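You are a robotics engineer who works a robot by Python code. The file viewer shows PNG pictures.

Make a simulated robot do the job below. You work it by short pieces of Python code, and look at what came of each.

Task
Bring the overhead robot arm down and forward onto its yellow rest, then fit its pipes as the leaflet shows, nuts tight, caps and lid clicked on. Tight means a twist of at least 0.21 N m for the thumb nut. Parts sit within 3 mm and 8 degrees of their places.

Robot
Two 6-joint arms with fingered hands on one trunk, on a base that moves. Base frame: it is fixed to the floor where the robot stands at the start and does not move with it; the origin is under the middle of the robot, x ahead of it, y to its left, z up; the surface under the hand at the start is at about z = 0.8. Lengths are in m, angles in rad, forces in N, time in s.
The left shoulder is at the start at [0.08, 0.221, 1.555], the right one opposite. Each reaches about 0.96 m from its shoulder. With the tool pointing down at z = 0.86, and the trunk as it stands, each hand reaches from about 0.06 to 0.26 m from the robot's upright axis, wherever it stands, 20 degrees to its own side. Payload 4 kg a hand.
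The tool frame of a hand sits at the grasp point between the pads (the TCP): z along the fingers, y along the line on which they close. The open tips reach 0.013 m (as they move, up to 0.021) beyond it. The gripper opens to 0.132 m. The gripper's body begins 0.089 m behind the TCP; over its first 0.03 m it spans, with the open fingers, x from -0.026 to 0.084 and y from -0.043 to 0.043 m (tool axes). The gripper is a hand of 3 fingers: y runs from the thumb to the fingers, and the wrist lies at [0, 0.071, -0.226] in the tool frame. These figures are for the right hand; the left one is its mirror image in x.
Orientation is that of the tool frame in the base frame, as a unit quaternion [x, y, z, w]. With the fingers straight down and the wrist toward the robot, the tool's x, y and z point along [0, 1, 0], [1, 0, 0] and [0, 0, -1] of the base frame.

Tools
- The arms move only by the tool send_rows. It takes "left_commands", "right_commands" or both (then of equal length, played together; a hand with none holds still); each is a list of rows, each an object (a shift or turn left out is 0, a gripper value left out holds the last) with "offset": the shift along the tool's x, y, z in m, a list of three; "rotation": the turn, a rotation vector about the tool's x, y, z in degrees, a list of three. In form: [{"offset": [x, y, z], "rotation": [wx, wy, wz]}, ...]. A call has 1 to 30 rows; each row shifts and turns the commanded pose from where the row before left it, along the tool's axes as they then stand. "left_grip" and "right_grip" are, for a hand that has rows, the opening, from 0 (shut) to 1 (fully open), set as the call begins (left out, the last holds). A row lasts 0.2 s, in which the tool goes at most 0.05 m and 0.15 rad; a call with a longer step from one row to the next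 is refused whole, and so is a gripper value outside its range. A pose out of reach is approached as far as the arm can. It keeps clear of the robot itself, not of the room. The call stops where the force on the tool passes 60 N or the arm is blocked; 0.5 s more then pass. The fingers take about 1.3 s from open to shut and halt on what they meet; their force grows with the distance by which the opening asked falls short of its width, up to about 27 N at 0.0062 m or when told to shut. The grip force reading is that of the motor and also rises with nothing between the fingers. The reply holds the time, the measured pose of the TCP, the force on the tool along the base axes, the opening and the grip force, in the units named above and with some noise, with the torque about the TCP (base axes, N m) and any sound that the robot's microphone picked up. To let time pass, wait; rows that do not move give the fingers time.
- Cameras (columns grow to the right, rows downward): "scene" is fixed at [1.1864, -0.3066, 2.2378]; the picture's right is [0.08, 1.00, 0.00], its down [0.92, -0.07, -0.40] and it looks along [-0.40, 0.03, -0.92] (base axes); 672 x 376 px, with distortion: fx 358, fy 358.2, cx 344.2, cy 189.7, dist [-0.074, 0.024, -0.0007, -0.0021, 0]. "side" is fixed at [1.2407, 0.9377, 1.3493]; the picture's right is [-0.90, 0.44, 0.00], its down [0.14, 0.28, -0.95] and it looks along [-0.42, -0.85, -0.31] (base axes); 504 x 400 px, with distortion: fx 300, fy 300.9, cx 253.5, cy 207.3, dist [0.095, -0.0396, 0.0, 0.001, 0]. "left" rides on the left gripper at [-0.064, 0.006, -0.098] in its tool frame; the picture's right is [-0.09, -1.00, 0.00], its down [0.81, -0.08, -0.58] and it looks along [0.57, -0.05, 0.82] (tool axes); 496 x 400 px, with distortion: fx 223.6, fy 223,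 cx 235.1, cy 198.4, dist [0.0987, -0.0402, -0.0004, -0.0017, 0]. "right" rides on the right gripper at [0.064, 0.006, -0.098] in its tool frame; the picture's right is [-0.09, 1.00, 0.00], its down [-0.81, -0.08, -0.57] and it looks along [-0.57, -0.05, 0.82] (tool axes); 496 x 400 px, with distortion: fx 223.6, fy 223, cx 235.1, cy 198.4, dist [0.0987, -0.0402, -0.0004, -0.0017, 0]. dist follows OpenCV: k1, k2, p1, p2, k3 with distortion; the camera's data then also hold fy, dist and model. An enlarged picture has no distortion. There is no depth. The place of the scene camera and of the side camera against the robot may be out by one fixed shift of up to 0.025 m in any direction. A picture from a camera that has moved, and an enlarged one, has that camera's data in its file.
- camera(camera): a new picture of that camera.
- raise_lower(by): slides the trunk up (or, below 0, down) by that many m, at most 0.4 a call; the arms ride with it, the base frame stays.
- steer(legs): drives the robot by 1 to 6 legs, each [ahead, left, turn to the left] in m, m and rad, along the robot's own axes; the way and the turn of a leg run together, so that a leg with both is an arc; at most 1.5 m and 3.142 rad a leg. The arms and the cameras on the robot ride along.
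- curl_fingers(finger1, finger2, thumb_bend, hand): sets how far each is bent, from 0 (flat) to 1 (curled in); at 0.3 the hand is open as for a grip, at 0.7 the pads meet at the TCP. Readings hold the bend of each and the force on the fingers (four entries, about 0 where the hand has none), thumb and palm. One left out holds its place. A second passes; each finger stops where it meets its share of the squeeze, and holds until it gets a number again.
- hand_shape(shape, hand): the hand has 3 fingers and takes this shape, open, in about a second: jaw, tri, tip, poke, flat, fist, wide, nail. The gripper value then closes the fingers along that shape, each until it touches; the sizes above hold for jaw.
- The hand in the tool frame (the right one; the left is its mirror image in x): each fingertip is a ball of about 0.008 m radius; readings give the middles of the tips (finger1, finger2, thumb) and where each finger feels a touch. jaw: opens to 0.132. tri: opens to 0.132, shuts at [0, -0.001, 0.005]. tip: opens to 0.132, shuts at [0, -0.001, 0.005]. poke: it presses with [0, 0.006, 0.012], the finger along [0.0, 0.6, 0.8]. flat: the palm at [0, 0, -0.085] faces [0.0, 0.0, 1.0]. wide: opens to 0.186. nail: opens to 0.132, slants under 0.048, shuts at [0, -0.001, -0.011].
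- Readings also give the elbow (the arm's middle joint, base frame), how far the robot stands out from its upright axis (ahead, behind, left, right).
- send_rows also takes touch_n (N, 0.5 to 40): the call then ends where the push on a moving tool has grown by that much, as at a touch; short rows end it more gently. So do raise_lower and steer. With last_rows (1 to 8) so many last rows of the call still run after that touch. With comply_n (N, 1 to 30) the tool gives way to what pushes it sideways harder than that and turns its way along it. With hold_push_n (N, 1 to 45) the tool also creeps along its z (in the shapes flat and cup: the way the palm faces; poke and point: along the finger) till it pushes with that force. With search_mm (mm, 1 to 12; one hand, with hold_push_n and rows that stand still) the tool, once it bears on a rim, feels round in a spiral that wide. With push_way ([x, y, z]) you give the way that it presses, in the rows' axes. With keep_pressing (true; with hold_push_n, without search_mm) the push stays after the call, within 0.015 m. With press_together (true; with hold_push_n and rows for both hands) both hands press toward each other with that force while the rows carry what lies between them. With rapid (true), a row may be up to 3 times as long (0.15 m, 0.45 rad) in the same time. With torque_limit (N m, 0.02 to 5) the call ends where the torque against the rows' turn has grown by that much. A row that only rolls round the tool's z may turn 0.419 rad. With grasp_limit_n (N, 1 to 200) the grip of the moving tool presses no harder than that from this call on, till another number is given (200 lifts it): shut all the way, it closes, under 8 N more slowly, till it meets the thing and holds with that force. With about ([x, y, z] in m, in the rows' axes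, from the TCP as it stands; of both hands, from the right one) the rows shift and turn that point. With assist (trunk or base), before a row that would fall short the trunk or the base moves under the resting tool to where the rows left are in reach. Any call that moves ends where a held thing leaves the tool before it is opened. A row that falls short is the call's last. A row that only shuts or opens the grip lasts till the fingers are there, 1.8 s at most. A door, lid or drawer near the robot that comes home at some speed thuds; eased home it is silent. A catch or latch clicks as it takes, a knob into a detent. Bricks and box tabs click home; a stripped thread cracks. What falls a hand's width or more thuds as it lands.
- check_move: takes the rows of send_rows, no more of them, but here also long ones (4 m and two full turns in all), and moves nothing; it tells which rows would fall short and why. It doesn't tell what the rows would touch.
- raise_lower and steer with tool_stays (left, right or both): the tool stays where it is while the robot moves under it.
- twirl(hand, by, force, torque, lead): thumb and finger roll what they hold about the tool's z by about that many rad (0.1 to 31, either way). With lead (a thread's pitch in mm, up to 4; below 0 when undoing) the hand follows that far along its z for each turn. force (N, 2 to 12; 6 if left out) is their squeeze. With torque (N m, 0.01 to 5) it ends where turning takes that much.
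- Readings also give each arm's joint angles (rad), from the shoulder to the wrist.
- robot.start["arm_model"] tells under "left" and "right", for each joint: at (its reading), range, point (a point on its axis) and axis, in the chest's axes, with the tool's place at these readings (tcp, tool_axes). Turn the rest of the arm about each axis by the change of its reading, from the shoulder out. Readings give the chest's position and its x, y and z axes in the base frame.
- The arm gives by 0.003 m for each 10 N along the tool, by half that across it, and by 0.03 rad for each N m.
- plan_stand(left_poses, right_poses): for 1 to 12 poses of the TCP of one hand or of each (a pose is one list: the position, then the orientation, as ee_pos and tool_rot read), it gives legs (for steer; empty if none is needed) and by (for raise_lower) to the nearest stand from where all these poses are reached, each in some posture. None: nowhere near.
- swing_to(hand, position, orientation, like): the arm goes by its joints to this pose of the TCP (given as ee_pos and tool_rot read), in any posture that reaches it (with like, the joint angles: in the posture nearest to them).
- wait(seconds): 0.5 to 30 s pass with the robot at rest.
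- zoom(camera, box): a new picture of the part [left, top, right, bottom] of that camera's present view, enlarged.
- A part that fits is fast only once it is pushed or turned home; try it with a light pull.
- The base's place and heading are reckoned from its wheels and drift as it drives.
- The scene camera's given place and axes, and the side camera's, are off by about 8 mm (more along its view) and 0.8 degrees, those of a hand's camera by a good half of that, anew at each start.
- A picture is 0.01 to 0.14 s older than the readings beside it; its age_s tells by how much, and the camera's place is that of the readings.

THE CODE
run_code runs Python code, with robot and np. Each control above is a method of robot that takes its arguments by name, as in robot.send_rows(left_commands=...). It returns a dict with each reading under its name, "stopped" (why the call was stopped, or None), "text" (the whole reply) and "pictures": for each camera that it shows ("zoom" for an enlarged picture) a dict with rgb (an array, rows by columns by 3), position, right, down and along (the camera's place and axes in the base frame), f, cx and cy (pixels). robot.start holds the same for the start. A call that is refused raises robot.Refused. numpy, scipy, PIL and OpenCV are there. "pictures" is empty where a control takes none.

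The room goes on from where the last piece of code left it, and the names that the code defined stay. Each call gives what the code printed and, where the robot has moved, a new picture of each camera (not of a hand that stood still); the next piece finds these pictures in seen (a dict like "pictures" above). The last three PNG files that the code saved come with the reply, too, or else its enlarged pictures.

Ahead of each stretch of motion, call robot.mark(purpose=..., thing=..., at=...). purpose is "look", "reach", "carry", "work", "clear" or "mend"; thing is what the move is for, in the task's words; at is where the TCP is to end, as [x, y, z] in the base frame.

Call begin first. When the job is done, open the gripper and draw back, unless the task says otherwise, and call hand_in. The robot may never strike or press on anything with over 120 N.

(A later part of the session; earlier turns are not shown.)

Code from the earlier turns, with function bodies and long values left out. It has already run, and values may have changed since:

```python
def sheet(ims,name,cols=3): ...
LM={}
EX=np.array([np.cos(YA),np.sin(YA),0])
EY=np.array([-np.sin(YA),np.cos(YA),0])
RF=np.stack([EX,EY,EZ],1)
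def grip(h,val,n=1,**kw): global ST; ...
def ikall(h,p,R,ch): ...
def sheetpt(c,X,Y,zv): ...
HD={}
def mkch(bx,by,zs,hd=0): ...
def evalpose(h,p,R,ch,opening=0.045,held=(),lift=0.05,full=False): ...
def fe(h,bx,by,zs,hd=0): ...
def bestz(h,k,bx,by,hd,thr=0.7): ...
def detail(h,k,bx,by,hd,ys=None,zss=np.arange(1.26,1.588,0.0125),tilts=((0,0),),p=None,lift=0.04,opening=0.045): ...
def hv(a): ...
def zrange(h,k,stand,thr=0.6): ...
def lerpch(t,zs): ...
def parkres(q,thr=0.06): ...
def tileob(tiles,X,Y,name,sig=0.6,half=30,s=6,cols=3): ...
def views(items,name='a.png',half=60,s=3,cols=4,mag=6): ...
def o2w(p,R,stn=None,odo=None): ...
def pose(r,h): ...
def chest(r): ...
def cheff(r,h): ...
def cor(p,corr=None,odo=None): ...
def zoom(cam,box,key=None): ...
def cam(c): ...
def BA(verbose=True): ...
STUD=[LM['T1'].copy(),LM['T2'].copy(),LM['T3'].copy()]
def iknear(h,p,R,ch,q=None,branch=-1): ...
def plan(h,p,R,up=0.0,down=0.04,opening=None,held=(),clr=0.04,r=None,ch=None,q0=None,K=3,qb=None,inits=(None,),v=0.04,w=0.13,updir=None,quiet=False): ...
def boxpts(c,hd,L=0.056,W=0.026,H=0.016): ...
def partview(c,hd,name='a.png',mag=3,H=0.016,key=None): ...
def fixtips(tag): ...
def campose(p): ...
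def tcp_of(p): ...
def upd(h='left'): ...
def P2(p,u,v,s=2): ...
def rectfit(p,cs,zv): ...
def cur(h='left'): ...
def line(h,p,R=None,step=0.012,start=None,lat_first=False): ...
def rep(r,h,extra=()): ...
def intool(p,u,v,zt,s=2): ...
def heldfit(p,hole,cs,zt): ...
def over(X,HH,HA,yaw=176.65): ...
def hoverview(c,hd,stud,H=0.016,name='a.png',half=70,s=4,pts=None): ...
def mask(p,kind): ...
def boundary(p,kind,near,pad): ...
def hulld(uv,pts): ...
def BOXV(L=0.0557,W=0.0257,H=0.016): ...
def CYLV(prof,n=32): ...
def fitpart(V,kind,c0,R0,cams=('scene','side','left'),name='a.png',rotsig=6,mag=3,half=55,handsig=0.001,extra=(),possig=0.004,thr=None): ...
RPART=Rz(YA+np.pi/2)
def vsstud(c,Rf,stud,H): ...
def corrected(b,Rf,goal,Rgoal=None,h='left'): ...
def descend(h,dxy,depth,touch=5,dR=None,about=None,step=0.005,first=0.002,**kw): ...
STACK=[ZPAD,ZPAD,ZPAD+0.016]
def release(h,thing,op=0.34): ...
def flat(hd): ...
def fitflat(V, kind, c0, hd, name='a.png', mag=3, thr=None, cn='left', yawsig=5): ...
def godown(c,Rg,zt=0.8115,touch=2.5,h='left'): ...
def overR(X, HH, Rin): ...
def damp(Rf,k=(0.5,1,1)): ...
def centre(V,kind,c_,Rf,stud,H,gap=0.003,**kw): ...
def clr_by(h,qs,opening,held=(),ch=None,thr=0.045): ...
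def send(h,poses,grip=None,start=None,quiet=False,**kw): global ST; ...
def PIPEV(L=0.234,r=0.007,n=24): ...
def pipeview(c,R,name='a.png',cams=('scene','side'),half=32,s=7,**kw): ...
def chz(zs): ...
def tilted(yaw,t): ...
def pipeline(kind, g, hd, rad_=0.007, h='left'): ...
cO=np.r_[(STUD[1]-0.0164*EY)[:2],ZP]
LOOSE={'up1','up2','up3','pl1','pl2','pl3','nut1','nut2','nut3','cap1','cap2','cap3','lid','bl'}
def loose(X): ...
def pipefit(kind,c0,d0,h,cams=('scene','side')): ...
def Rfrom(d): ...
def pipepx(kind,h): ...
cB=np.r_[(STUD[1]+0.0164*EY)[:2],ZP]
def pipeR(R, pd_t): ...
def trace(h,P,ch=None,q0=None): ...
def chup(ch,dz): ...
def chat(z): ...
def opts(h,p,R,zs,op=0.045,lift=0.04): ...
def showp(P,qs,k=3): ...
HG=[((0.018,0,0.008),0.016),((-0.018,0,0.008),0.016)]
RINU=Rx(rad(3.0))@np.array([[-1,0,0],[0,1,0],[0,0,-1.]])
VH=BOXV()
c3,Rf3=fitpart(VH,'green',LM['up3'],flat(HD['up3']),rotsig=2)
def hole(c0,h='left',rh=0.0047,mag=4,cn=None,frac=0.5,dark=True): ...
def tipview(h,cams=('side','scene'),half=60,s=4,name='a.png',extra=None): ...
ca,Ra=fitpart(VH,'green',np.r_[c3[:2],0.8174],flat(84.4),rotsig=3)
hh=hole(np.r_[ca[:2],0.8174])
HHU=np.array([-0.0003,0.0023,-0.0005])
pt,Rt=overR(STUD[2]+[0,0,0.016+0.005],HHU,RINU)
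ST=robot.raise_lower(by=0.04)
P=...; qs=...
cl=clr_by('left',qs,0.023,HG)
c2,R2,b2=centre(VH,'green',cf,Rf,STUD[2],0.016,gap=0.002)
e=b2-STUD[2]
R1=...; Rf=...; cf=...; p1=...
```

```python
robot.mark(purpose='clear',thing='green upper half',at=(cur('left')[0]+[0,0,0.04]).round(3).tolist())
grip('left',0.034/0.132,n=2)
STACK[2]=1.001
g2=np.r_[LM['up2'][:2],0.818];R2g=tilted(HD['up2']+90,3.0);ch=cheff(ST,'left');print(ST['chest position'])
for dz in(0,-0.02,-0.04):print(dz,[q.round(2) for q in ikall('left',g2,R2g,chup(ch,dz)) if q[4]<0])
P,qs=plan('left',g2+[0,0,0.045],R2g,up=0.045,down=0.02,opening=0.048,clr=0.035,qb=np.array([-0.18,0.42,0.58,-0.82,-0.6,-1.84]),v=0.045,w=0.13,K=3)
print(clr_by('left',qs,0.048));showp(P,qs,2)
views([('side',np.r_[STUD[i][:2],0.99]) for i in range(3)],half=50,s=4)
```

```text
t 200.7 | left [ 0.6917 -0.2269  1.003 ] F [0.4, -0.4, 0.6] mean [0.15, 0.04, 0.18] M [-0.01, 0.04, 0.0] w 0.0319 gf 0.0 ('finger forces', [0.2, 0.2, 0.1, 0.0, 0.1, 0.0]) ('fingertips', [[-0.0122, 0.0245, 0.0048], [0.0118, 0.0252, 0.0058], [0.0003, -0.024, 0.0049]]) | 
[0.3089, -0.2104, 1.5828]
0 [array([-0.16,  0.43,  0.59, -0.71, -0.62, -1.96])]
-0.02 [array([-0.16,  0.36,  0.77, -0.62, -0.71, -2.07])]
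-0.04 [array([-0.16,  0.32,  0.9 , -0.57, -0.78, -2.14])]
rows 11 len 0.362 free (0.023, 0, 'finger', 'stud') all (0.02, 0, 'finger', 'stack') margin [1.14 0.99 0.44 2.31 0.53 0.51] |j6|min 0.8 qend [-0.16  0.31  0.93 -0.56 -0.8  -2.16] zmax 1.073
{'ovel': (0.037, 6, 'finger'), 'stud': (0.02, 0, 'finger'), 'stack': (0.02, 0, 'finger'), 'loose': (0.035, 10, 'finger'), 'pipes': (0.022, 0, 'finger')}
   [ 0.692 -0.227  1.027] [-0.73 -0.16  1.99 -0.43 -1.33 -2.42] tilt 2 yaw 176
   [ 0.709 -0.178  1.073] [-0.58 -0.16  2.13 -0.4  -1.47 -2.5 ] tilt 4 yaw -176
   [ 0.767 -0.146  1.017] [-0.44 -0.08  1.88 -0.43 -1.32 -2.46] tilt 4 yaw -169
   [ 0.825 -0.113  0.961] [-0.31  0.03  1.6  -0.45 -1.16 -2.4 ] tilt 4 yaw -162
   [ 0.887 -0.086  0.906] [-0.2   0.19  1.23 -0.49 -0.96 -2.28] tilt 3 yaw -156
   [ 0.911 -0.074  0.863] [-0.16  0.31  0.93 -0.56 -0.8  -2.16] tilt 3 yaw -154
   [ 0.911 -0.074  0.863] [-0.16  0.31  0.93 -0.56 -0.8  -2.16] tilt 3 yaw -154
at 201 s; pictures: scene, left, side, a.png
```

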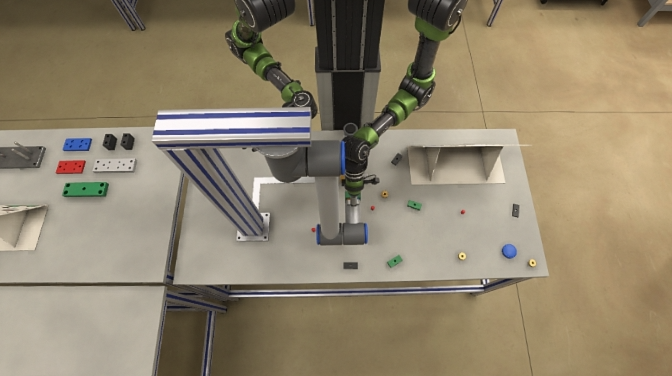

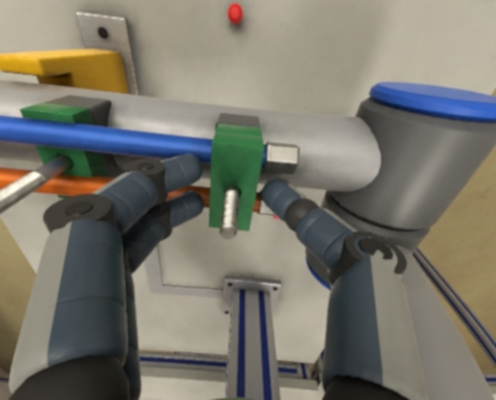

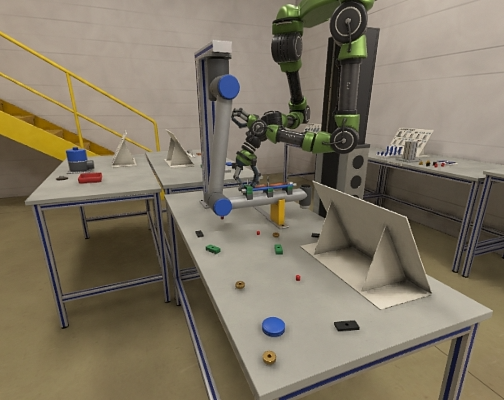

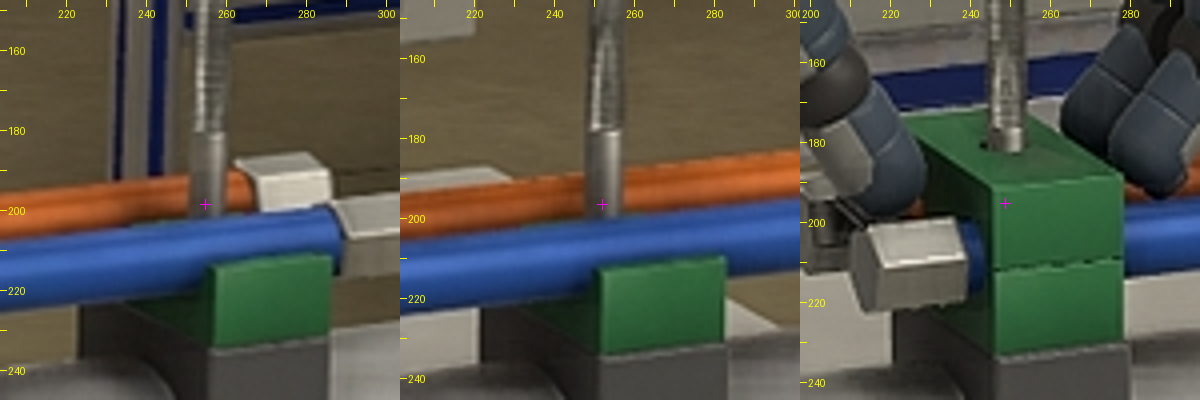

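```python
P,qs=plan('left',g2+[0,0,0.022],R2g,up=0.045,down=0.025,opening=0.048,clr=0.04,qb=np.array([-0.18,0.42,0.58,-0.82,-0.6,-1.84]),v=0.042,w=0.13,K=3)
cl=clr_by('left',qs,0.048);print(cl);showp(P,qs,2)
assert cl.get('ovel',(1,))[0]>0.03
robot.mark(purpose='reach',thing='green upper half',at=g2.round(3).tolist())
send('left',P,grip=0.36)
HIM=[];hh=hole(np.r_[LM['up2'][:2],0.8174]);print(hh-LM['up2'])
cF,hdF=fitflat(VH,'green',hh,HD['up2'],name='b.png');print(cF,hdF)
sheet(HIM,'a.png',4)
```

```text
rows 13 len 0.379 free (0.023, 0, 'finger', 'stud') all (0.017, 12, 'finger', 'loose') margin [1.14 0.96 0.41 2.25 0.54 0.48] |j6|min 0.72 qend [-0.16  0.36  0.79 -0.61 -0.72 -2.08] zmax 1.072
{'table': (0.024, 12, 'finger'), 'ovel': (0.04, 7, 'finger'), 'stud': (0.02, 0, 'finger'), 'stack': (0.018, 0, 'finger'), 'loose': (0.017, 12, 'finger'), 'pipes': (0.019, 0, 'finger')}
   [ 0.692 -0.227  1.024] [-0.73 -0.16  1.98 -0.43 -1.32 -2.42] tilt 2 yaw 176
   [ 0.692 -0.181  1.072] [-0.62 -0.19  2.16 -0.4  -1.47 -2.51] tilt 4 yaw -179
   [ 0.741 -0.144  1.033] [-0.47 -0.14  1.99 -0.42 -1.37 -2.5 ] tilt 4 yaw -171
   [ 0.792 -0.122  0.979] [-0.37 -0.05  1.74 -0.45 -1.22 -2.44] tilt 4 yaw -166
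   [ 0.845 -0.098  0.928] [-0.26  0.08  1.45 -0.48 -1.06 -2.35] tilt 4 yaw -160
   [ 0.899 -0.079  0.879] [-0.18  0.25  1.07 -0.53 -0.87 -2.21] tilt 3 yaw -155
   [ 0.911 -0.074  0.84 ] [-0.16  0.36  0.79 -0.61 -0.72 -2.08] tilt 3 yaw -154
   [ 0.911 -0.074  0.84 ] [-0.16  0.36  0.79 -0.61 -0.72 -2.08] tilt 3 yaw -154
t 203.9 | left [ 0.9115 -0.0756  0.8391] F [-0.4, -1.0, -0.2] mean None M [0.01, -0.02, -0.04] w 0.0471 gf 0.0 | 
   at [ 0.912  -0.0743  0.8397] err [ 0.5 -0.  -0.3] mm [ 0.04  0.14 -0.27] deg
[-0.0003  0.0008  0.0002]
flat fit shift [ 0.6 -1.2] yaw -0.2 inliers 702 of 858
[ 0.9117 -0.0747  0.8174] 116.07569814156106
at 204 s; pictures: scene, left, side, b.png, a.png
```

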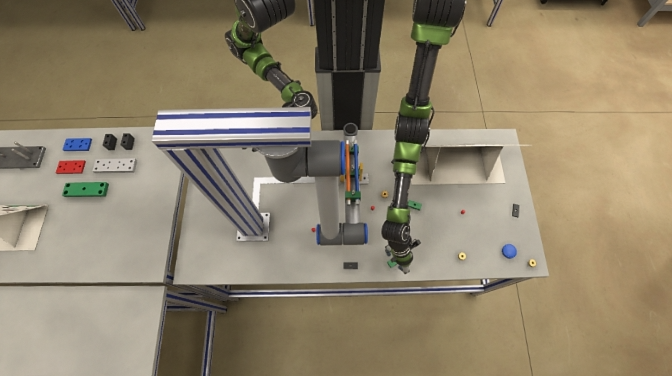

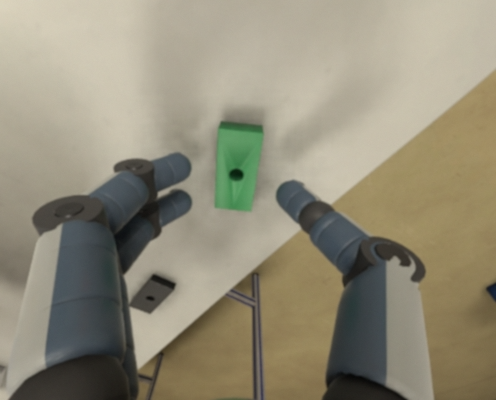

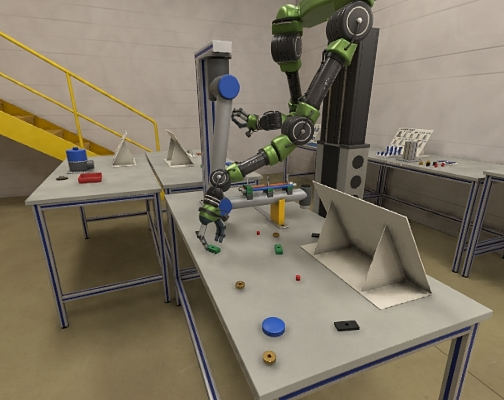

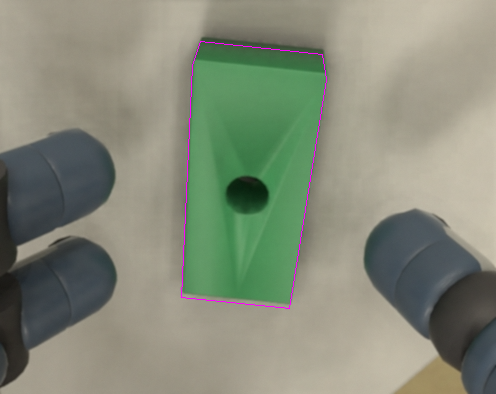

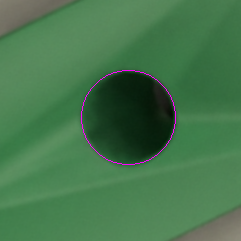

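```python
def takehalf(hh,Rg,hd,z=0.8182):
    send('left',line('left',np.r_[hh[:2],z],Rg,step=0.007,lat_first=True))
    p1,R1=cur('left')
    if abs(p1[2]-z)>0.0014 or np.linalg.norm((R1.T@(hh-p1))[:2])>0.0035: print('off; not closing');return None
    grip('left',0,n=2,grasp_limit_n=13);print(ST['left_touch'])
    p1,R1=cur('left');HIM.clear();h2=hole(hh);print('hole in tool',R1.T@(h2-p1))
    ca,Ra=fitpart(VH,'green',h2,flat(hd),rotsig=3);print('in tool',R1.T@(ca-p1),(R1.T@Ra).round(3))
    return R1.T@(h2-p1)
HHU=takehalf(hh,tilted(116.1+90,3),116.1)
if HHU is not None:
    LOOSE.discard('up2')
    pt,Rt=overR(STUD[1]+[0,0,0.016+0.005],HHU,RINU)
    P,qs=plan('left',pt,Rt,up=0.03,down=0.012,opening=0.023,held=HG,clr=0.04,qb=np.array([-1.03,-0.36,2.06,-0.6,-1.34,-2.08]),v=0.042,w=0.14,K=3)
    cl=clr_by('left',qs,0.023,HG);print(cl);showp(P,qs,2)
```

```text
t 205.0 | left [ 0.9109 -0.0744  0.8173] F [0.3, 0.2, 0.7] mean None M [0.06, 0.0, -0.03] w 0.0471 gf 0.0 | 
   at [ 0.9116 -0.0755  0.8173] err [ 0.4 -2.  -0.9] mm [-0.05 -0.3  -0.07] deg
t 206.8 | left [ 0.9107 -0.0744  0.8174] F [0.3, 0.0, 0.2] mean [-0.3, -0.12, 0.06] M [0.01, 0.04, -0.01] w 0.022 gf 13.2 ('finger forces', [6.7, 6.6, 0.1, 0.0, 13.2, 0.1]) ('fingertips', [[-0.0119, 0.018, 0.0051], [0.0116, 0.0183, 0.0052], [0.0, -0.0193, 0.0028]]) | 
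[[-0.0117, 0.012, 0.0049], [0.012, 0.0118, 0.0047], [-0.0002, -0.0145, 0.0045]]
hole in tool [-0.0013 -0.0002  0.    ]
fit shift [ 0.3 -0.1  1. ] rot [ 1.3  1.  -0.6] hand off [ 0.  -0.8  0.3] npts [198, 276, 1012]
in tool [-0.0011 -0.0003 -0.001 ] [[-0.999 -0.009  0.031]
 [-0.007  0.999  0.042]
 [-0.032  0.042 -0.999]]
rows 14 len 0.462 free (0.015, 40, 'held', 'stud') all (0.005, 13, 'held', 'stud') margin [0.87 0.83 0.27 2.21 0.43 0.62] |j6|min 0.68 qend [-1.   -0.32  2.21 -0.53 -1.51 -2.21] zmax 1.097
{'table': (0.005, 0, 'held'), 'ovel': (0.041, 6, 'held'), 'stud': (0.005, 13, 'held'), 'stack': (0.04, 8, 'held'), 'pipes': (0.039, 13, 'held')}
   [ 0.911 -0.074  0.83 ] [-0.17  0.37  0.73 -0.65 -0.68 -2.04] tilt 3 yaw -154
   [ 0.878 -0.084  0.881] [-0.22  0.18  1.16 -0.57 -0.9  -2.19] tilt 2 yaw -156
   [ 0.82  -0.097  0.936] [-0.31  0.01  1.55 -0.54 -1.11 -2.29] tilt 4 yaw -159
   [ 0.763 -0.118  0.993] [-0.42 -0.12  1.84 -0.52 -1.29 -2.36] tilt 5 yaw -163
   [ 0.714 -0.148  1.052] [-0.55 -0.19  2.09 -0.5  -1.45 -2.38] tilt 3 yaw -167
   [ 0.656 -0.182  1.097] [-0.73 -0.25  2.28 -0.49 -1.57 -2.36] tilt 2 yaw -174
   [ 0.591 -0.222  1.072] [-0.99 -0.31  2.25 -0.53 -1.55 -2.24] tilt 3 yaw 177
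   [ 0.59  -0.222  1.056] [-1.   -0.32  2.21 -0.53 -1.51 -2.21] tilt 3 yaw 177
at 207 s; pictures: scene, left, side, a.png
```

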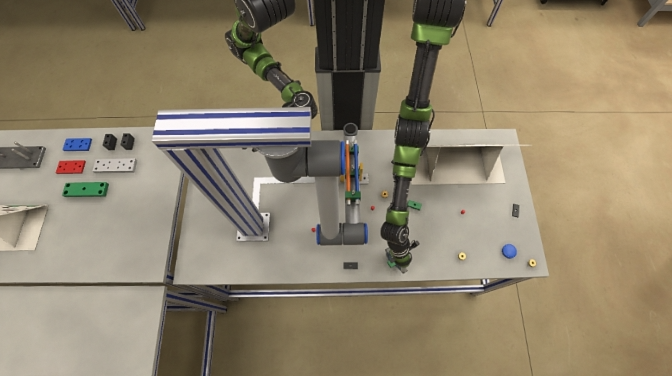

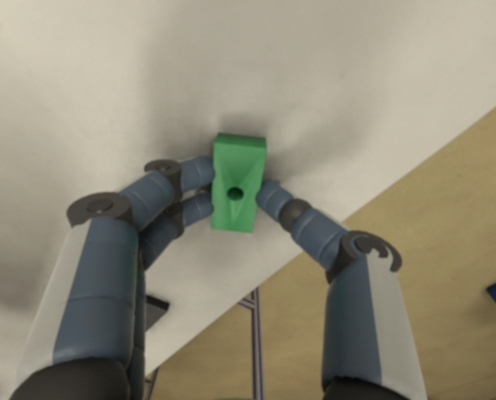

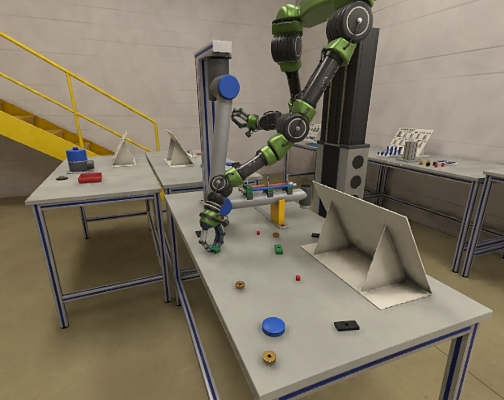

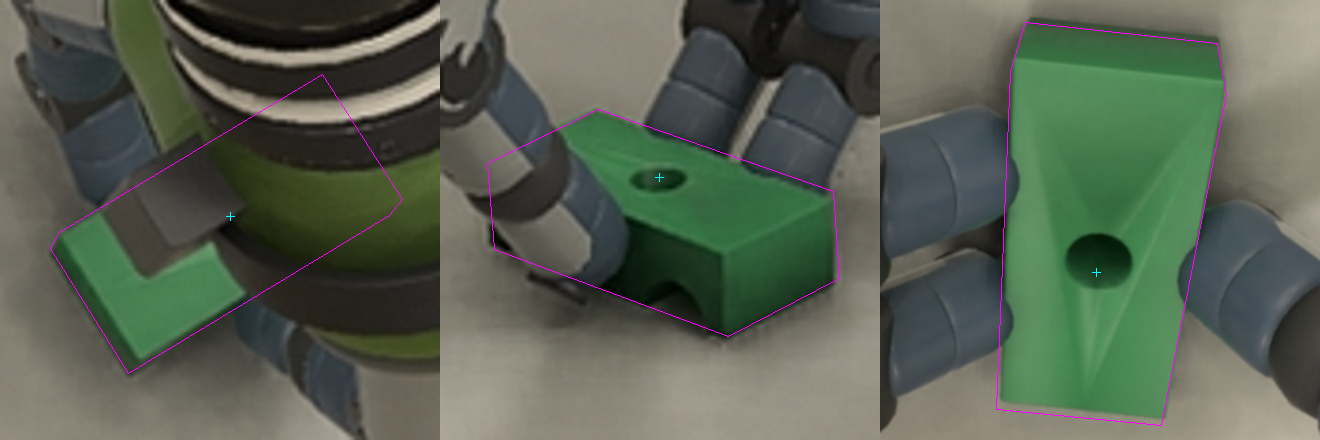

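```python
def sethalf(P,i,HH_,RIN_):
    robot.mark(purpose='carry',thing='green upper half',at=np.r_[STUD[i][:2],1.003].round(3).tolist())
    send('left',P)
    if ST['stopped'] or ST['left_width']<0.02:return False
    p1,R1=cur('left');cf,Rf=fitpart(VH,'green',p1+R1@HH_,R1@RIN_,extra=[STUD[i]],rotsig=2.5);b=vsstud(cf,Rf,STUD[i],0.016)
    e=b-STUD[i]
    if np.linalg.norm(e[:2])>0.001:
        cf,Rf,b=centre(VH,'green',cf,Rf,STUD[i],0.016,gap=0.002);e=b-STUD[i]
    if np.linalg.norm(e[:2])>0.0016:print('not centred');return False
    descend('left',-e*0.8,e[2]+0.050-0.001,touch=3,first=0.0015)
    p1,R1=cur('left');zb=(p1+R1@HH_)[2]-0.016;print('half bottom z',zb,ST['left_finger forces'],ST['left_touch'])
    views([('side',np.r_[STUD[i][:2],0.995]),('scene',np.r_[STUD[i][:2],0.995])],half=50,s=4,name='b.png')
    return zb<0.991
ok=sethalf(P,1,HHU,RINU);print(ok)
```

```text
t 210.2 | left [ 0.5883 -0.2242  1.0581] F [-1.3, 0.2, -0.8] mean None M [-0.02, 0.06, 0.02] w 0.022 gf 12.8 | 
   at [ 0.5885 -0.2222  1.0579] err [-1.3  0.1  1.8] mm [ 0.21 -0.06 -0.1 ] deg
fit shift [1.1 0.3 0.6] rot [ 0.5 -1.3  0.7] hand off [-0.8  0.8  0.3] npts [310, 178, 1052]
bottom of hole vs stud tip (F axes) mm [0.1 0.6 7.4] tilt/yaw deg [ 0.8 -1.3  0.6]
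t 211.8 | left [ 0.5896 -0.2218  1.0501] F [-0.4, 0.4, -0.6] mean None M [0.02, -0.03, -0.01] w 0.022 gf 12.8 | stopped in row 5 (left hand): the force on the tool changed by as much as was asked; the commanded pose now lies on the row's line, as far along as the tool got
   at [ 0.5905 -0.2209  1.0503] err [ 2.1  1.8 48.8] mm [-0.01  0.05  0.12] deg
   went down 7.6 mm
half bottom z 1.034265186556466 [6.5, 6.2, 0.0, 0.0, 12.5, 0.1] [[-0.0122, 0.0125, 0.0052], [0.0125, 0.0116, 0.0046], [0.0002, -0.0142, 0.0036]]
False
at 212 s; pictures: scene, left, side, a.png, b.png
```

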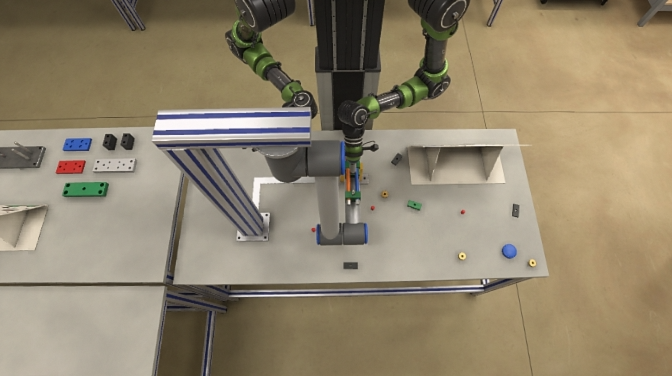

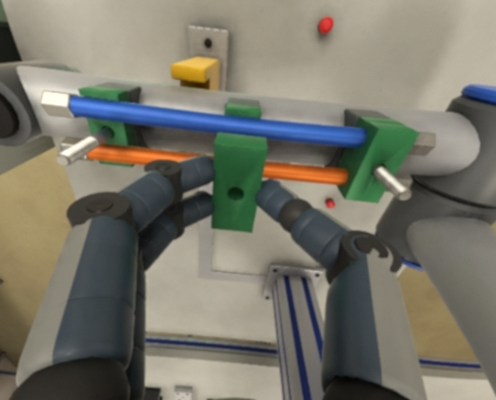

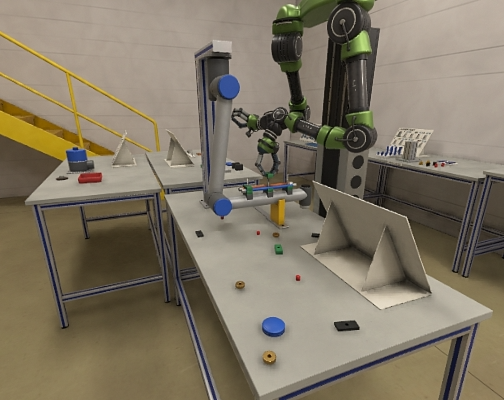

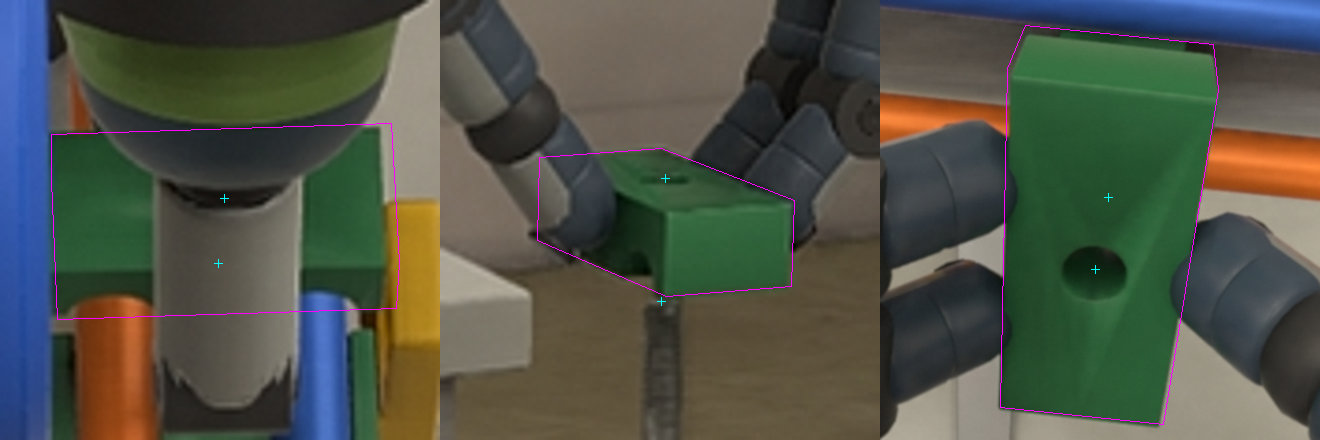

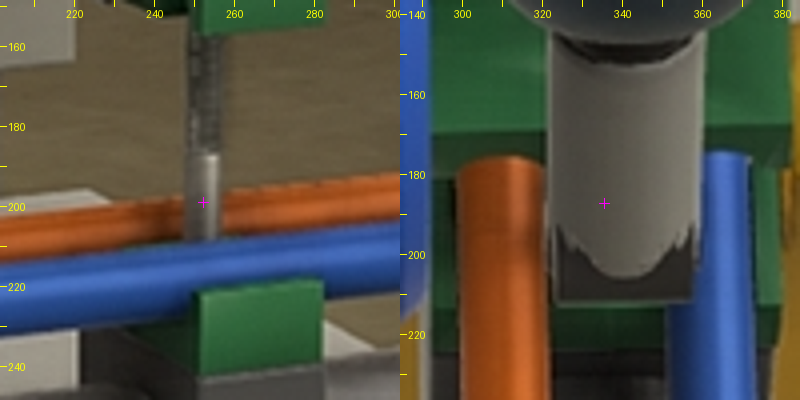

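```python
p1,R1=cur('left');cg=p1+R1@HHU-0.0015*EY
cf,Rf=fitpart(VH,'green',cg,R1@RINU,extra=[STUD[1]],rotsig=2);b=vsstud(cf,Rf,STUD[1],0.016)
HIM.clear();print('hole in tool',R1.T@(hole(p1+R1@HHU)-p1), 'kin vs stud',(RF.T@(p1+R1@HHU-STUD[1])*1000).round(1))
```

```text
fit shift [ 0.9  0.4 -0.4] rot [ 2.3 -0.3  0.1] hand off [-0.6  0.4 -0.3] npts [327, 198, 1006]
bottom of hole vs stud tip (F axes) mm [ 1.6  1.1 -1.2] tilt/yaw deg [ 2.6 -0.2  0.1]
hole in tool [-0.0014 -0.0003 -0.    ] kin vs stud [ 0.7  1.5 15.2]
at 212 s; pictures: a.png
```

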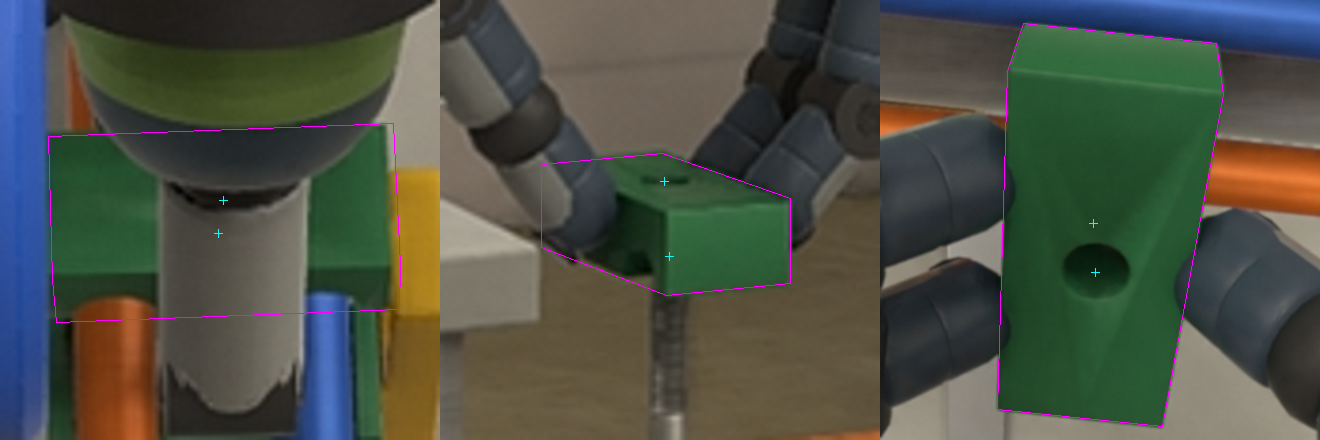

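```python
descend('left',-0.0012*EX,0.0485,touch=5,first=0.0006,step=0.004)
p1,R1=cur('left');zb=(p1+R1@HHU)[2]-0.016;print('half bottom z',zb,ST['left_finger forces'],ST['left_touch'])
views([('side',np.r_[STUD[1][:2],0.995]),('scene',np.r_[STUD[1][:2],0.995])],half=50,s=4,name='b.png')
```

```text
t 215.4 | left [ 0.5887 -0.2234  1.0025] F [-0.4, 2.7, 1.7] mean None M [0.03, 0.06, 0.0] w 0.0221 gf 13.5 | stopped in row 14 (left hand): the force on the tool changed by as much as was asked; the commanded pose now lies on the row's line, as far along as the tool got
   at [ 0.5884 -0.2232  1.0043] err [-1.  -2.4  2.5] mm [-0.05  0.04 -0.01] deg
   went down 46.0 mm
half bottom z 0.9882912828599797 [6.7, 7.6, 0.1, 0.0, 12.9, 0.0] [[-0.0126, 0.0132, 0.0052], [0.0121, 0.0125, 0.006], [0.0005, -0.0144, 0.0042]]
at 215 s; pictures: scene, left, side, b.png
```

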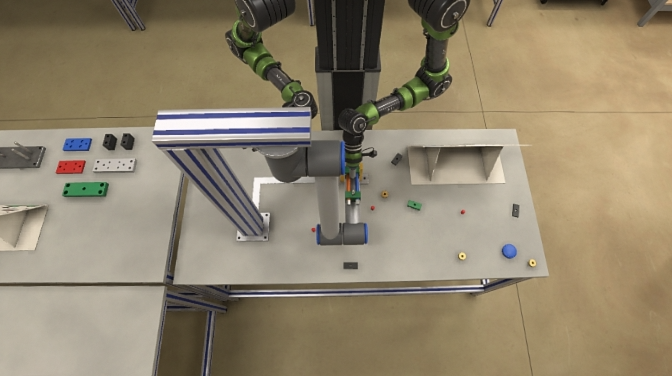

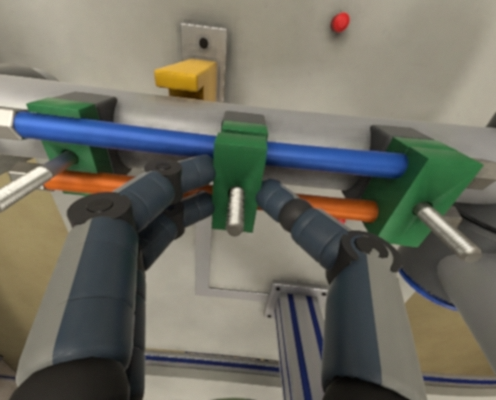

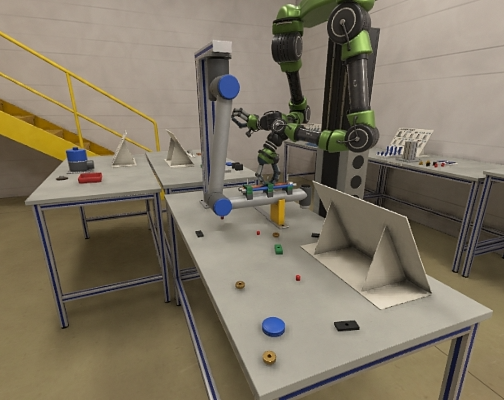

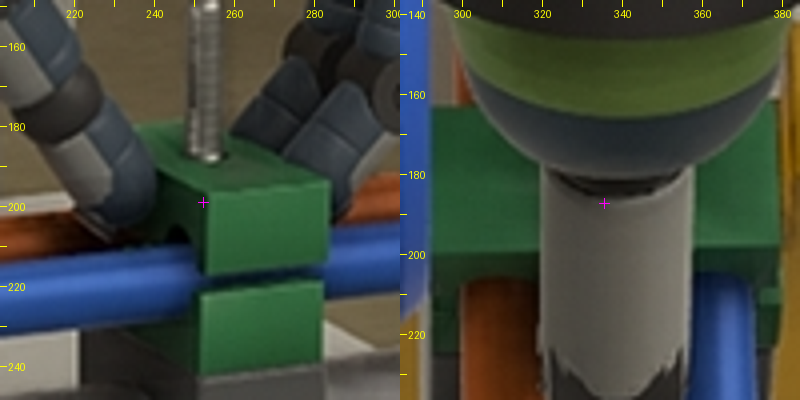

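```python
robot.mark(purpose='clear',thing='green upper half',at=(cur('left')[0]+[0,0,0.04]).round(3).tolist())
p1,R1=cur('left');send('left',[(p1+[0,0.0006,0.0012],R1)],start=(p1,R1))
grip('left',0.034/0.132,n=2)
STACK[1]=1.001
g1=np.r_[LM['up1'][:2],0.818];R1g=tilted(HD['up1']-90,3.0);ch=cheff(ST,'left');print(ST['chest position'])
for dz in(0,0.022,0.05):print(dz,[q.round(2) for q in ikall('left',g1+[0,0,dz],R1g,ch) if q[4]<0])
P,qs=plan('left',g1+[0,0,0.022],R1g,up=0.045,down=0.015,opening=0.048,clr=0.04,qb=np.array([0.08,0.01,1.16,-0.29,-1.81,-0.43]),v=0.042,w=0.14,K=3)
print(clr_by('left',qs,0.048));showp(P,qs,2)
pipeview(cB,Rfrom(-EX),L=0.2688,name='a.png');pipeview(cO,Rfrom(-EX),L=0.2688,name='b.png')
```

```text
t 215.8 | left [ 0.5887 -0.2234  1.0028] F [0.4, 2.2, -0.5] mean None M [-0.01, -0.01, 0.01] w 0.0221 gf 13.3 | 
   at [ 0.5884 -0.2231  1.0045] err [ 0.1 -0.6 -1. ] mm [ 0.02 -0.04 -0.02] deg
t 217.1 | left [ 0.5883 -0.223   1.0044] F [0.2, -0.1, -0.2] mean [-0.19, 0.67, -0.18] M [0.0, -0.02, 0.03] w 0.0339 gf 0.0 ('finger forces', [0.0, 0.0, 0.0, 0.1, 0.0, 0.0]) ('fingertips', [[-0.0118, 0.0246, 0.0057], [0.0115, 0.0248, 0.0046], [0.0007, -0.026, 0.0042]]) | 
[0.3078, -0.2089, 1.5828]
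0 [array([ 0.1 , -0.03,  1.23, -0.28, -1.78, -0.45])]
0.022 [array([ 0.1 , -0.06,  1.33, -0.29, -1.85, -0.47])]
0.05 [array([ 0.1 , -0.09,  1.44, -0.3 , -1.94, -0.49])]
rows 23 len 0.381 free (0.021, 1, 'finger', 'stud') all (0.017, 22, 'finger', 'loose') margin [0.86 0.67 0.24 2.27 0.11 0.83] |j6|min 1.44 qend [ 0.1  -0.06  1.33 -0.29 -1.85 -0.47] zmax 1.059
{'table': (0.024, 22, 'finger'), 'leaflet': (0.043, 22, 'fore'), 'stud': (0.018, 0, 'finger'), 'stack': (0.018, 0, 'finger'), 'loose': (0.017, 22, 'finger'), 'pipes': (0.022, 0, 'finger'), 'otherarm': (0.044, 0, 'wrist')}
   [ 0.588 -0.223  1.027] [-1.   -0.34  2.13 -0.54 -1.44 -2.16] tilt 3 yaw 177
   [ 0.581 -0.189  1.055] [-0.95 -0.39  2.26 -0.56 -1.58 -2.08] tilt 4 yaw -172
   [ 0.574 -0.15   1.059] [-0.87 -0.46  2.32 -0.58 -1.67 -1.91] tilt 6 yaw -157
   [ 0.577 -0.121  1.048] [-0.77 -0.48  2.3  -0.59 -1.73 -1.75] tilt 7 yaw -141
   [ 0.591 -0.099  1.021] [-0.64 -0.47  2.22 -0.58 -1.76 -1.6 ] tilt 7 yaw -125
   [ 0.609 -0.076  0.988] [-0.5  -0.44  2.1  -0.57 -1.75 -1.44] tilt 7 yaw -110
   [ 0.624 -0.051  0.958] [-0.36 -0.41  2.   -0.55 -1.74 -1.27] tilt 8 yaw -94
   [ 0.638 -0.027  0.934] [-0.23 -0.38  1.9  -0.51 -1.74 -1.1 ] tilt 9 yaw -79
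   [ 0.651 -0.007  0.909] [-0.12 -0.32  1.79 -0.46 -1.76 -0.93] tilt 9 yaw -63
   [0.666 0.011 0.884] [-0.03 -0.23  1.64 -0.4  -1.81 -0.75] tilt 8 yaw -48
   [0.68  0.03  0.865] [ 0.06 -0.13  1.49 -0.33 -1.87 -0.57] tilt 5 yaw -32
   [0.684 0.039 0.84 ] [ 0.1  -0.06  1.33 -0.29 -1.85 -0.47] tilt 3 yaw -25
   [0.684 0.039 0.84 ] [ 0.1  -0.06  1.33 -0.29 -1.85 -0.47] tilt 3 yaw -25
at 217 s; pictures: scene, left, side, a.png, b.png
```

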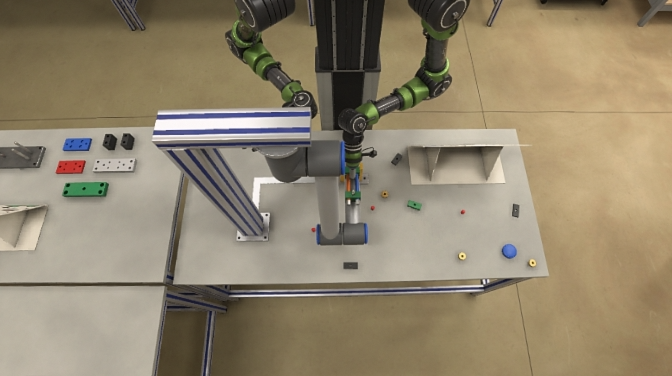

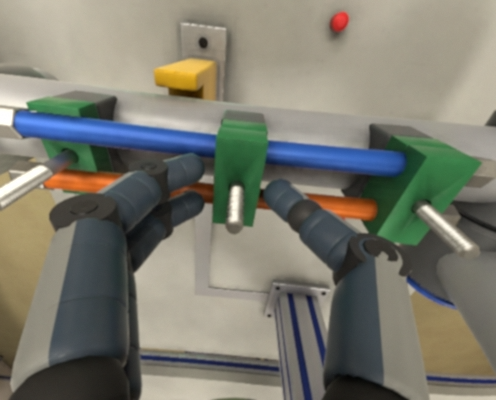

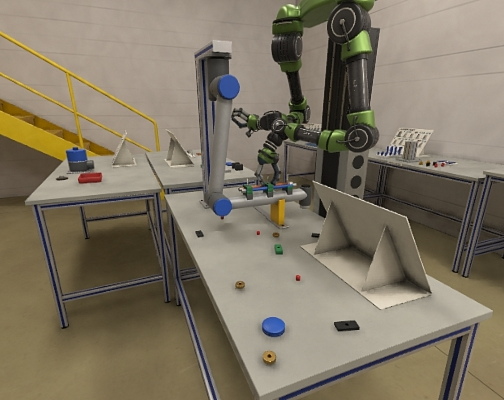

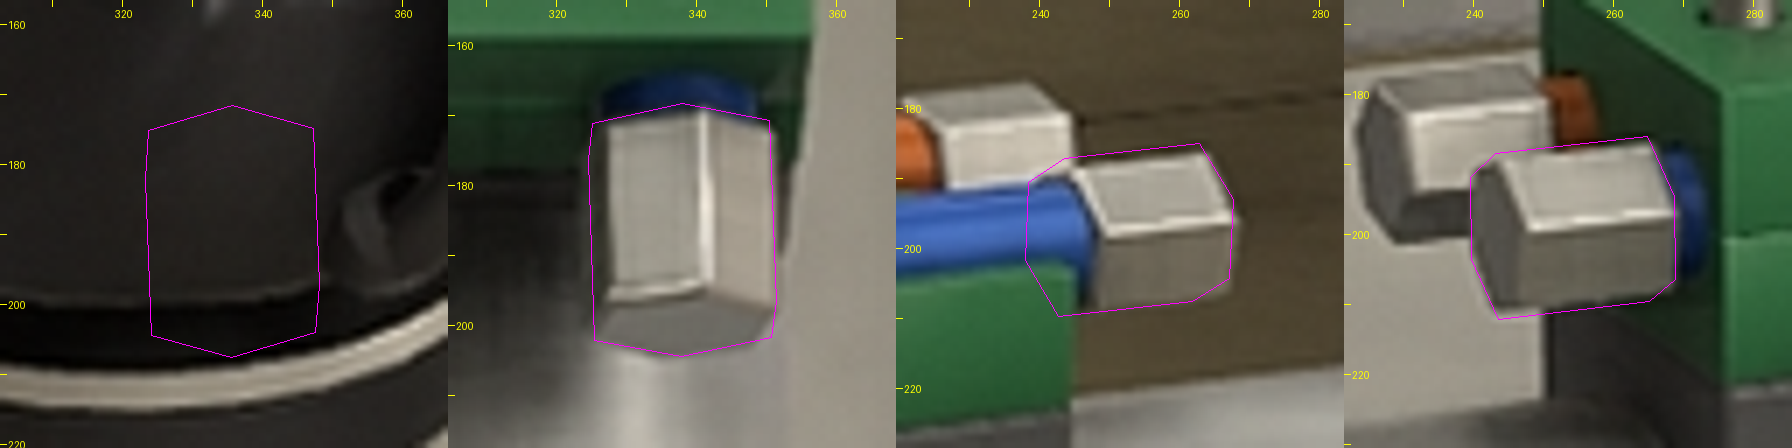

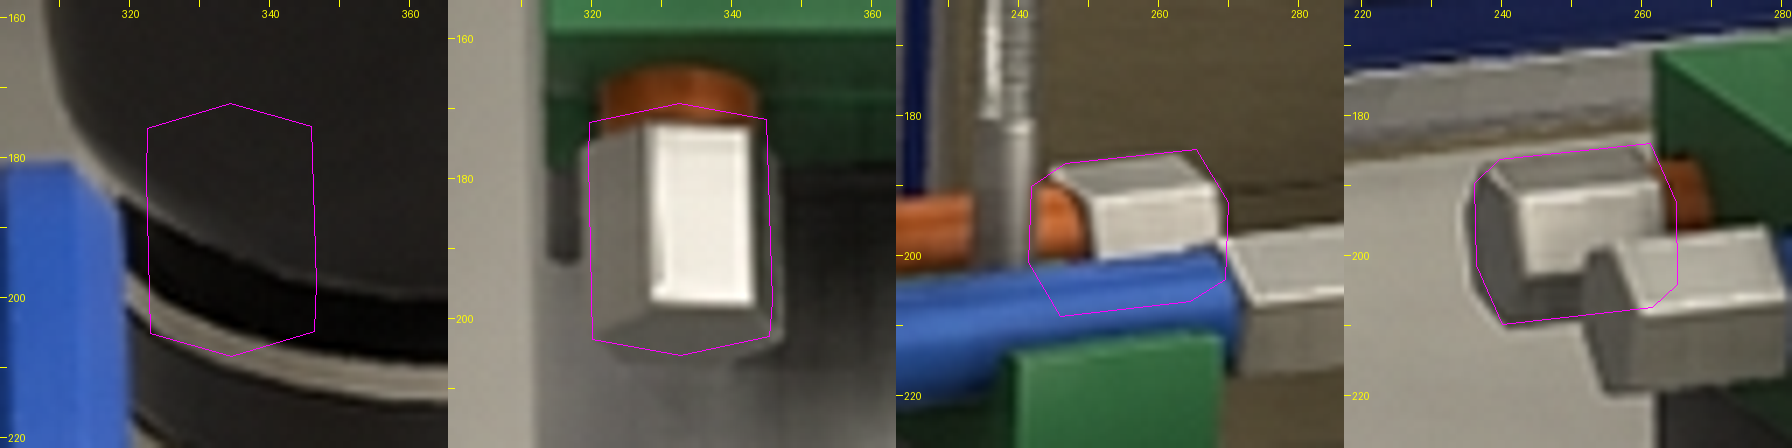

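```python
robot.mark(purpose='reach',thing='green upper half',at=g1.round(3).tolist())
send('left',P,grip=0.36)
HIM=[];hh=hole(np.r_[LM['up1'][:2],0.8174]);print(hh-LM['up1'])
cF,hdF=fitflat(VH,'green',hh,HD['up1'],name='b.png');print(cF,hdF)
if not ST['stopped'] and np.linalg.norm(cF-hh)<0.003 and abs(hdF-HD['up1'])<4:
    HHU=takehalf(hh,tilted(hdF-90,3),hdF,z=0.8185)
    if HHU is not None:
        LOOSE.discard('up1')
        pt,Rt=overR(STUD[0]+[0,0,0.016+0.004],HHU,RINU)
        P,qs=plan('left',pt,Rt,up=0.02,down=0.012,opening=0.023,held=HG,clr=0.04,qb=np.array([-1.45,-0.45,2.13,-0.69,-1.57,-1.73]),v=0.042,w=0.14,K=3)
        cl=clr_by('left',qs,0.023,HG);print(cl);showp(P,qs,2)
```

```text
t 222.3 | left [0.6833 0.0411 0.8414] F [0.6, -0.2, 0.7] mean None M [0.01, 0.01, 0.0] w 0.0469 gf 0.1 | 
   at [0.6832 0.0415 0.8411] err [-1.   2.3  1.1] mm [-0.04  0.25  0.17] deg
[-0.0006 -0.0005  0.0002]
flat fit shift [1.1 2. ] yaw 0.4 inliers 673 of 830
[0.6847 0.0407 0.8174] 65.74484280945151
t 223.6 | left [0.6844 0.0369 0.8198] F [-0.7, 0.3, 0.8] mean None M [0.03, -0.01, 0.02] w 0.0469 gf 0.0 | 
   at [0.6844 0.0376 0.8195] err [ 0.8 -1.1  1. ] mm [-0.11  0.29 -0.26] deg
t 225.3 | left [0.6842 0.037  0.8197] F [0.2, 1.0, 0.8] mean [0.03, -0.05, 0.35] M [0.02, -0.01, 0.04] w 0.0223 gf 12.7 ('finger forces', [7.0, 5.6, 0.0, 0.0, 12.6, 0.0]) ('fingertips', [[-0.0122, 0.0183, 0.0051], [0.0119, 0.0177, 0.0052], [0.0002, -0.0199, 0.0032]]) | 
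[[-0.0107, 0.0116, 0.0053], [0.0124, 0.0135, 0.0045], [-0.0003, -0.0133, 0.0043]]
hole in tool [ 0.0009 -0.0004  0.002 ]
fit shift [-1.3  1.4  0.8] rot [ 1.1 -0.5 -1.5] hand off [ 1.6 -1.   0.6] npts [124, 232, 1030]
in tool [ 0.0016 -0.0022  0.0011] [[ 0.999  0.022 -0.025]
 [ 0.024 -0.999  0.049]
 [-0.024 -0.05  -0.998]]
rows 22 len 0.43 free (0.015, 0, 'held', 'table') all (0.006, 21, 'held', 'stud') margin [0.47 0.67 0.14 2.22 0.14 1.11] |j6|min 1.69 qend [-1.4  -0.44  2.29 -0.64 -1.69 -1.88] zmax 1.093
{'table': (0.017, 0, 'held'), 'leaflet': (0.045, 0, 'fore'), 'stud': (0.006, 21, 'held'), 'stack': (0.044, 12, 'finger'), 'pipes': (0.04, 21, 'held')}
   [0.685 0.037 0.842] [ 0.1  -0.06  1.34 -0.29 -1.85 -0.47] tilt 3 yaw -25
   [0.67  0.008 0.867] [-0.03 -0.16  1.52 -0.36 -1.86 -0.63] tilt 5 yaw -41
   [ 0.651 -0.019  0.898] [-0.16 -0.26  1.7  -0.43 -1.87 -0.8 ] tilt 6 yaw -56
   [ 0.631 -0.044  0.929] [-0.3  -0.34  1.86 -0.48 -1.86 -0.95] tilt 7 yaw -72
   [ 0.612 -0.07   0.958] [-0.45 -0.4   1.98 -0.51 -1.86 -1.1 ] tilt 7 yaw -88
   [ 0.595 -0.097  0.99 ] [-0.6  -0.44  2.11 -0.54 -1.85 -1.25] tilt 8 yaw -104
   [ 0.577 -0.125  1.031] [-0.76 -0.47  2.24 -0.56 -1.86 -1.39] tilt 9 yaw -120
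   [ 0.557 -0.151  1.07 ] [-0.92 -0.48  2.37 -0.59 -1.87 -1.54] tilt 9 yaw -136
   [ 0.534 -0.173  1.092] [-1.09 -0.48  2.43 -0.61 -1.85 -1.67] tilt 9 yaw -152
   [ 0.513 -0.194  1.088] [-1.24 -0.46  2.4  -0.62 -1.8  -1.79] tilt 6 yaw -167
   [ 0.49  -0.213  1.073] [-1.39 -0.44  2.34 -0.64 -1.74 -1.9 ] tilt 3 yaw 177
   [ 0.49  -0.214  1.057] [-1.4  -0.44  2.29 -0.64 -1.69 -1.88] tilt 3 yaw 177
at 225 s; pictures: scene, left, side, b.png, a.png
```

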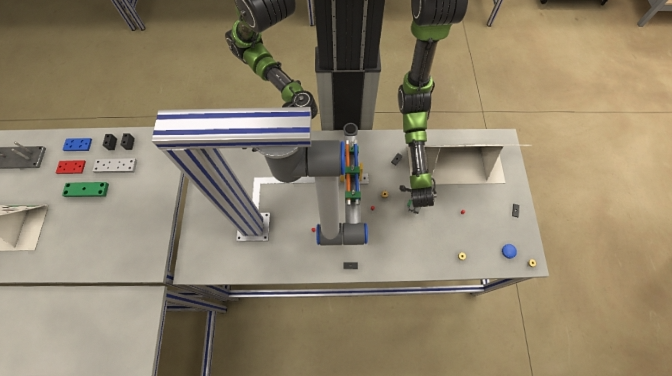

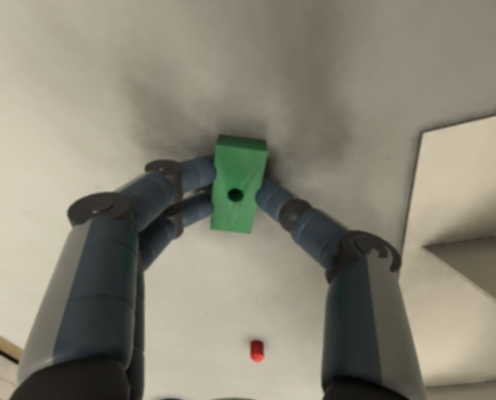

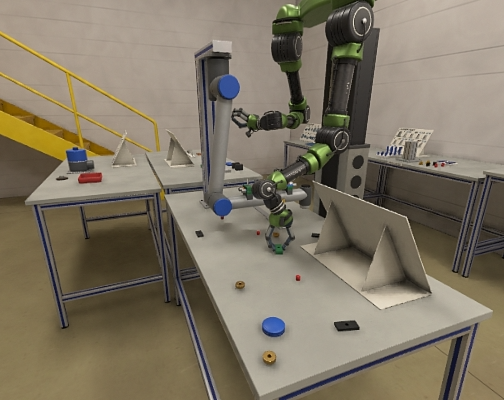

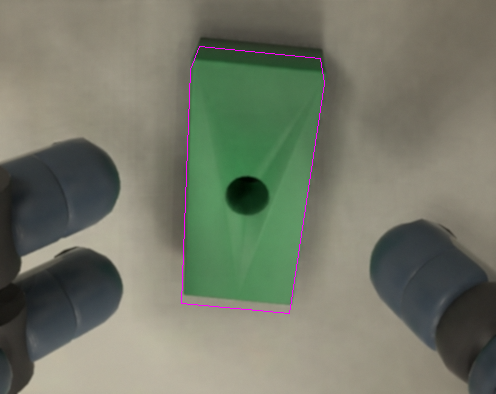

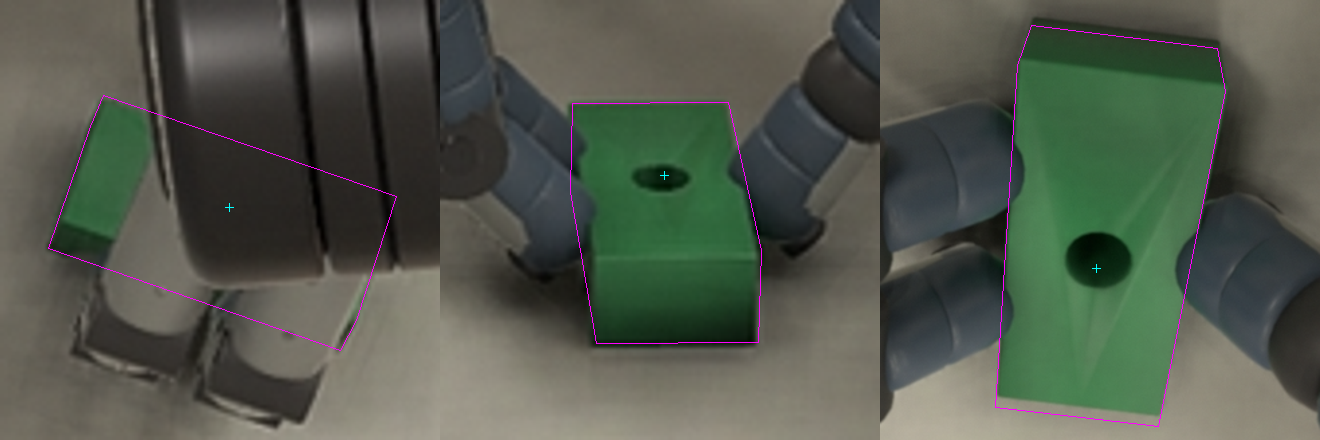

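```python
HHU=np.array([-0.0003,-0.0004,0.0005])
robot.mark(purpose='carry',thing='green upper half',at=np.r_[STUD[0][:2],1.003].round(3).tolist())
send('left',P)
p1,R1=cur('left');cf,Rf=fitpart(VH,'green',p1+R1@HHU,R1@RINU,extra=[STUD[0]],rotsig=2.5);b=vsstud(cf,Rf,STUD[0],0.016)
print('kin vs stud',(RF.T@(p1+R1@HHU-STUD[0])*1000).round(1))
```

```text
t 230.2 | left [ 0.4873 -0.2164  1.0546] F [-0.9, 1.2, 0.5] mean None M [0.05, 0.0, -0.01] w 0.0223 gf 13.1 | 
   at [ 0.4882 -0.215   1.0546] err [-1.8 -0.7 -2.5] mm [ 0.19 -0.21  0.26] deg
fit shift [-1.  -1.6  0.4] rot [ 1.3  0.2 -1. ] hand off [ 0.6  1.6 -0.4] npts [302, 178, 1064]
bottom of hole vs stud tip (F axes) mm [-2.6 -0.8  3.4] tilt/yaw deg [ 1.4  0.1 -0.8]
kin vs stud [-1.7  0.4 19. ]
at 230 s; pictures: scene, left, side, a.png
```

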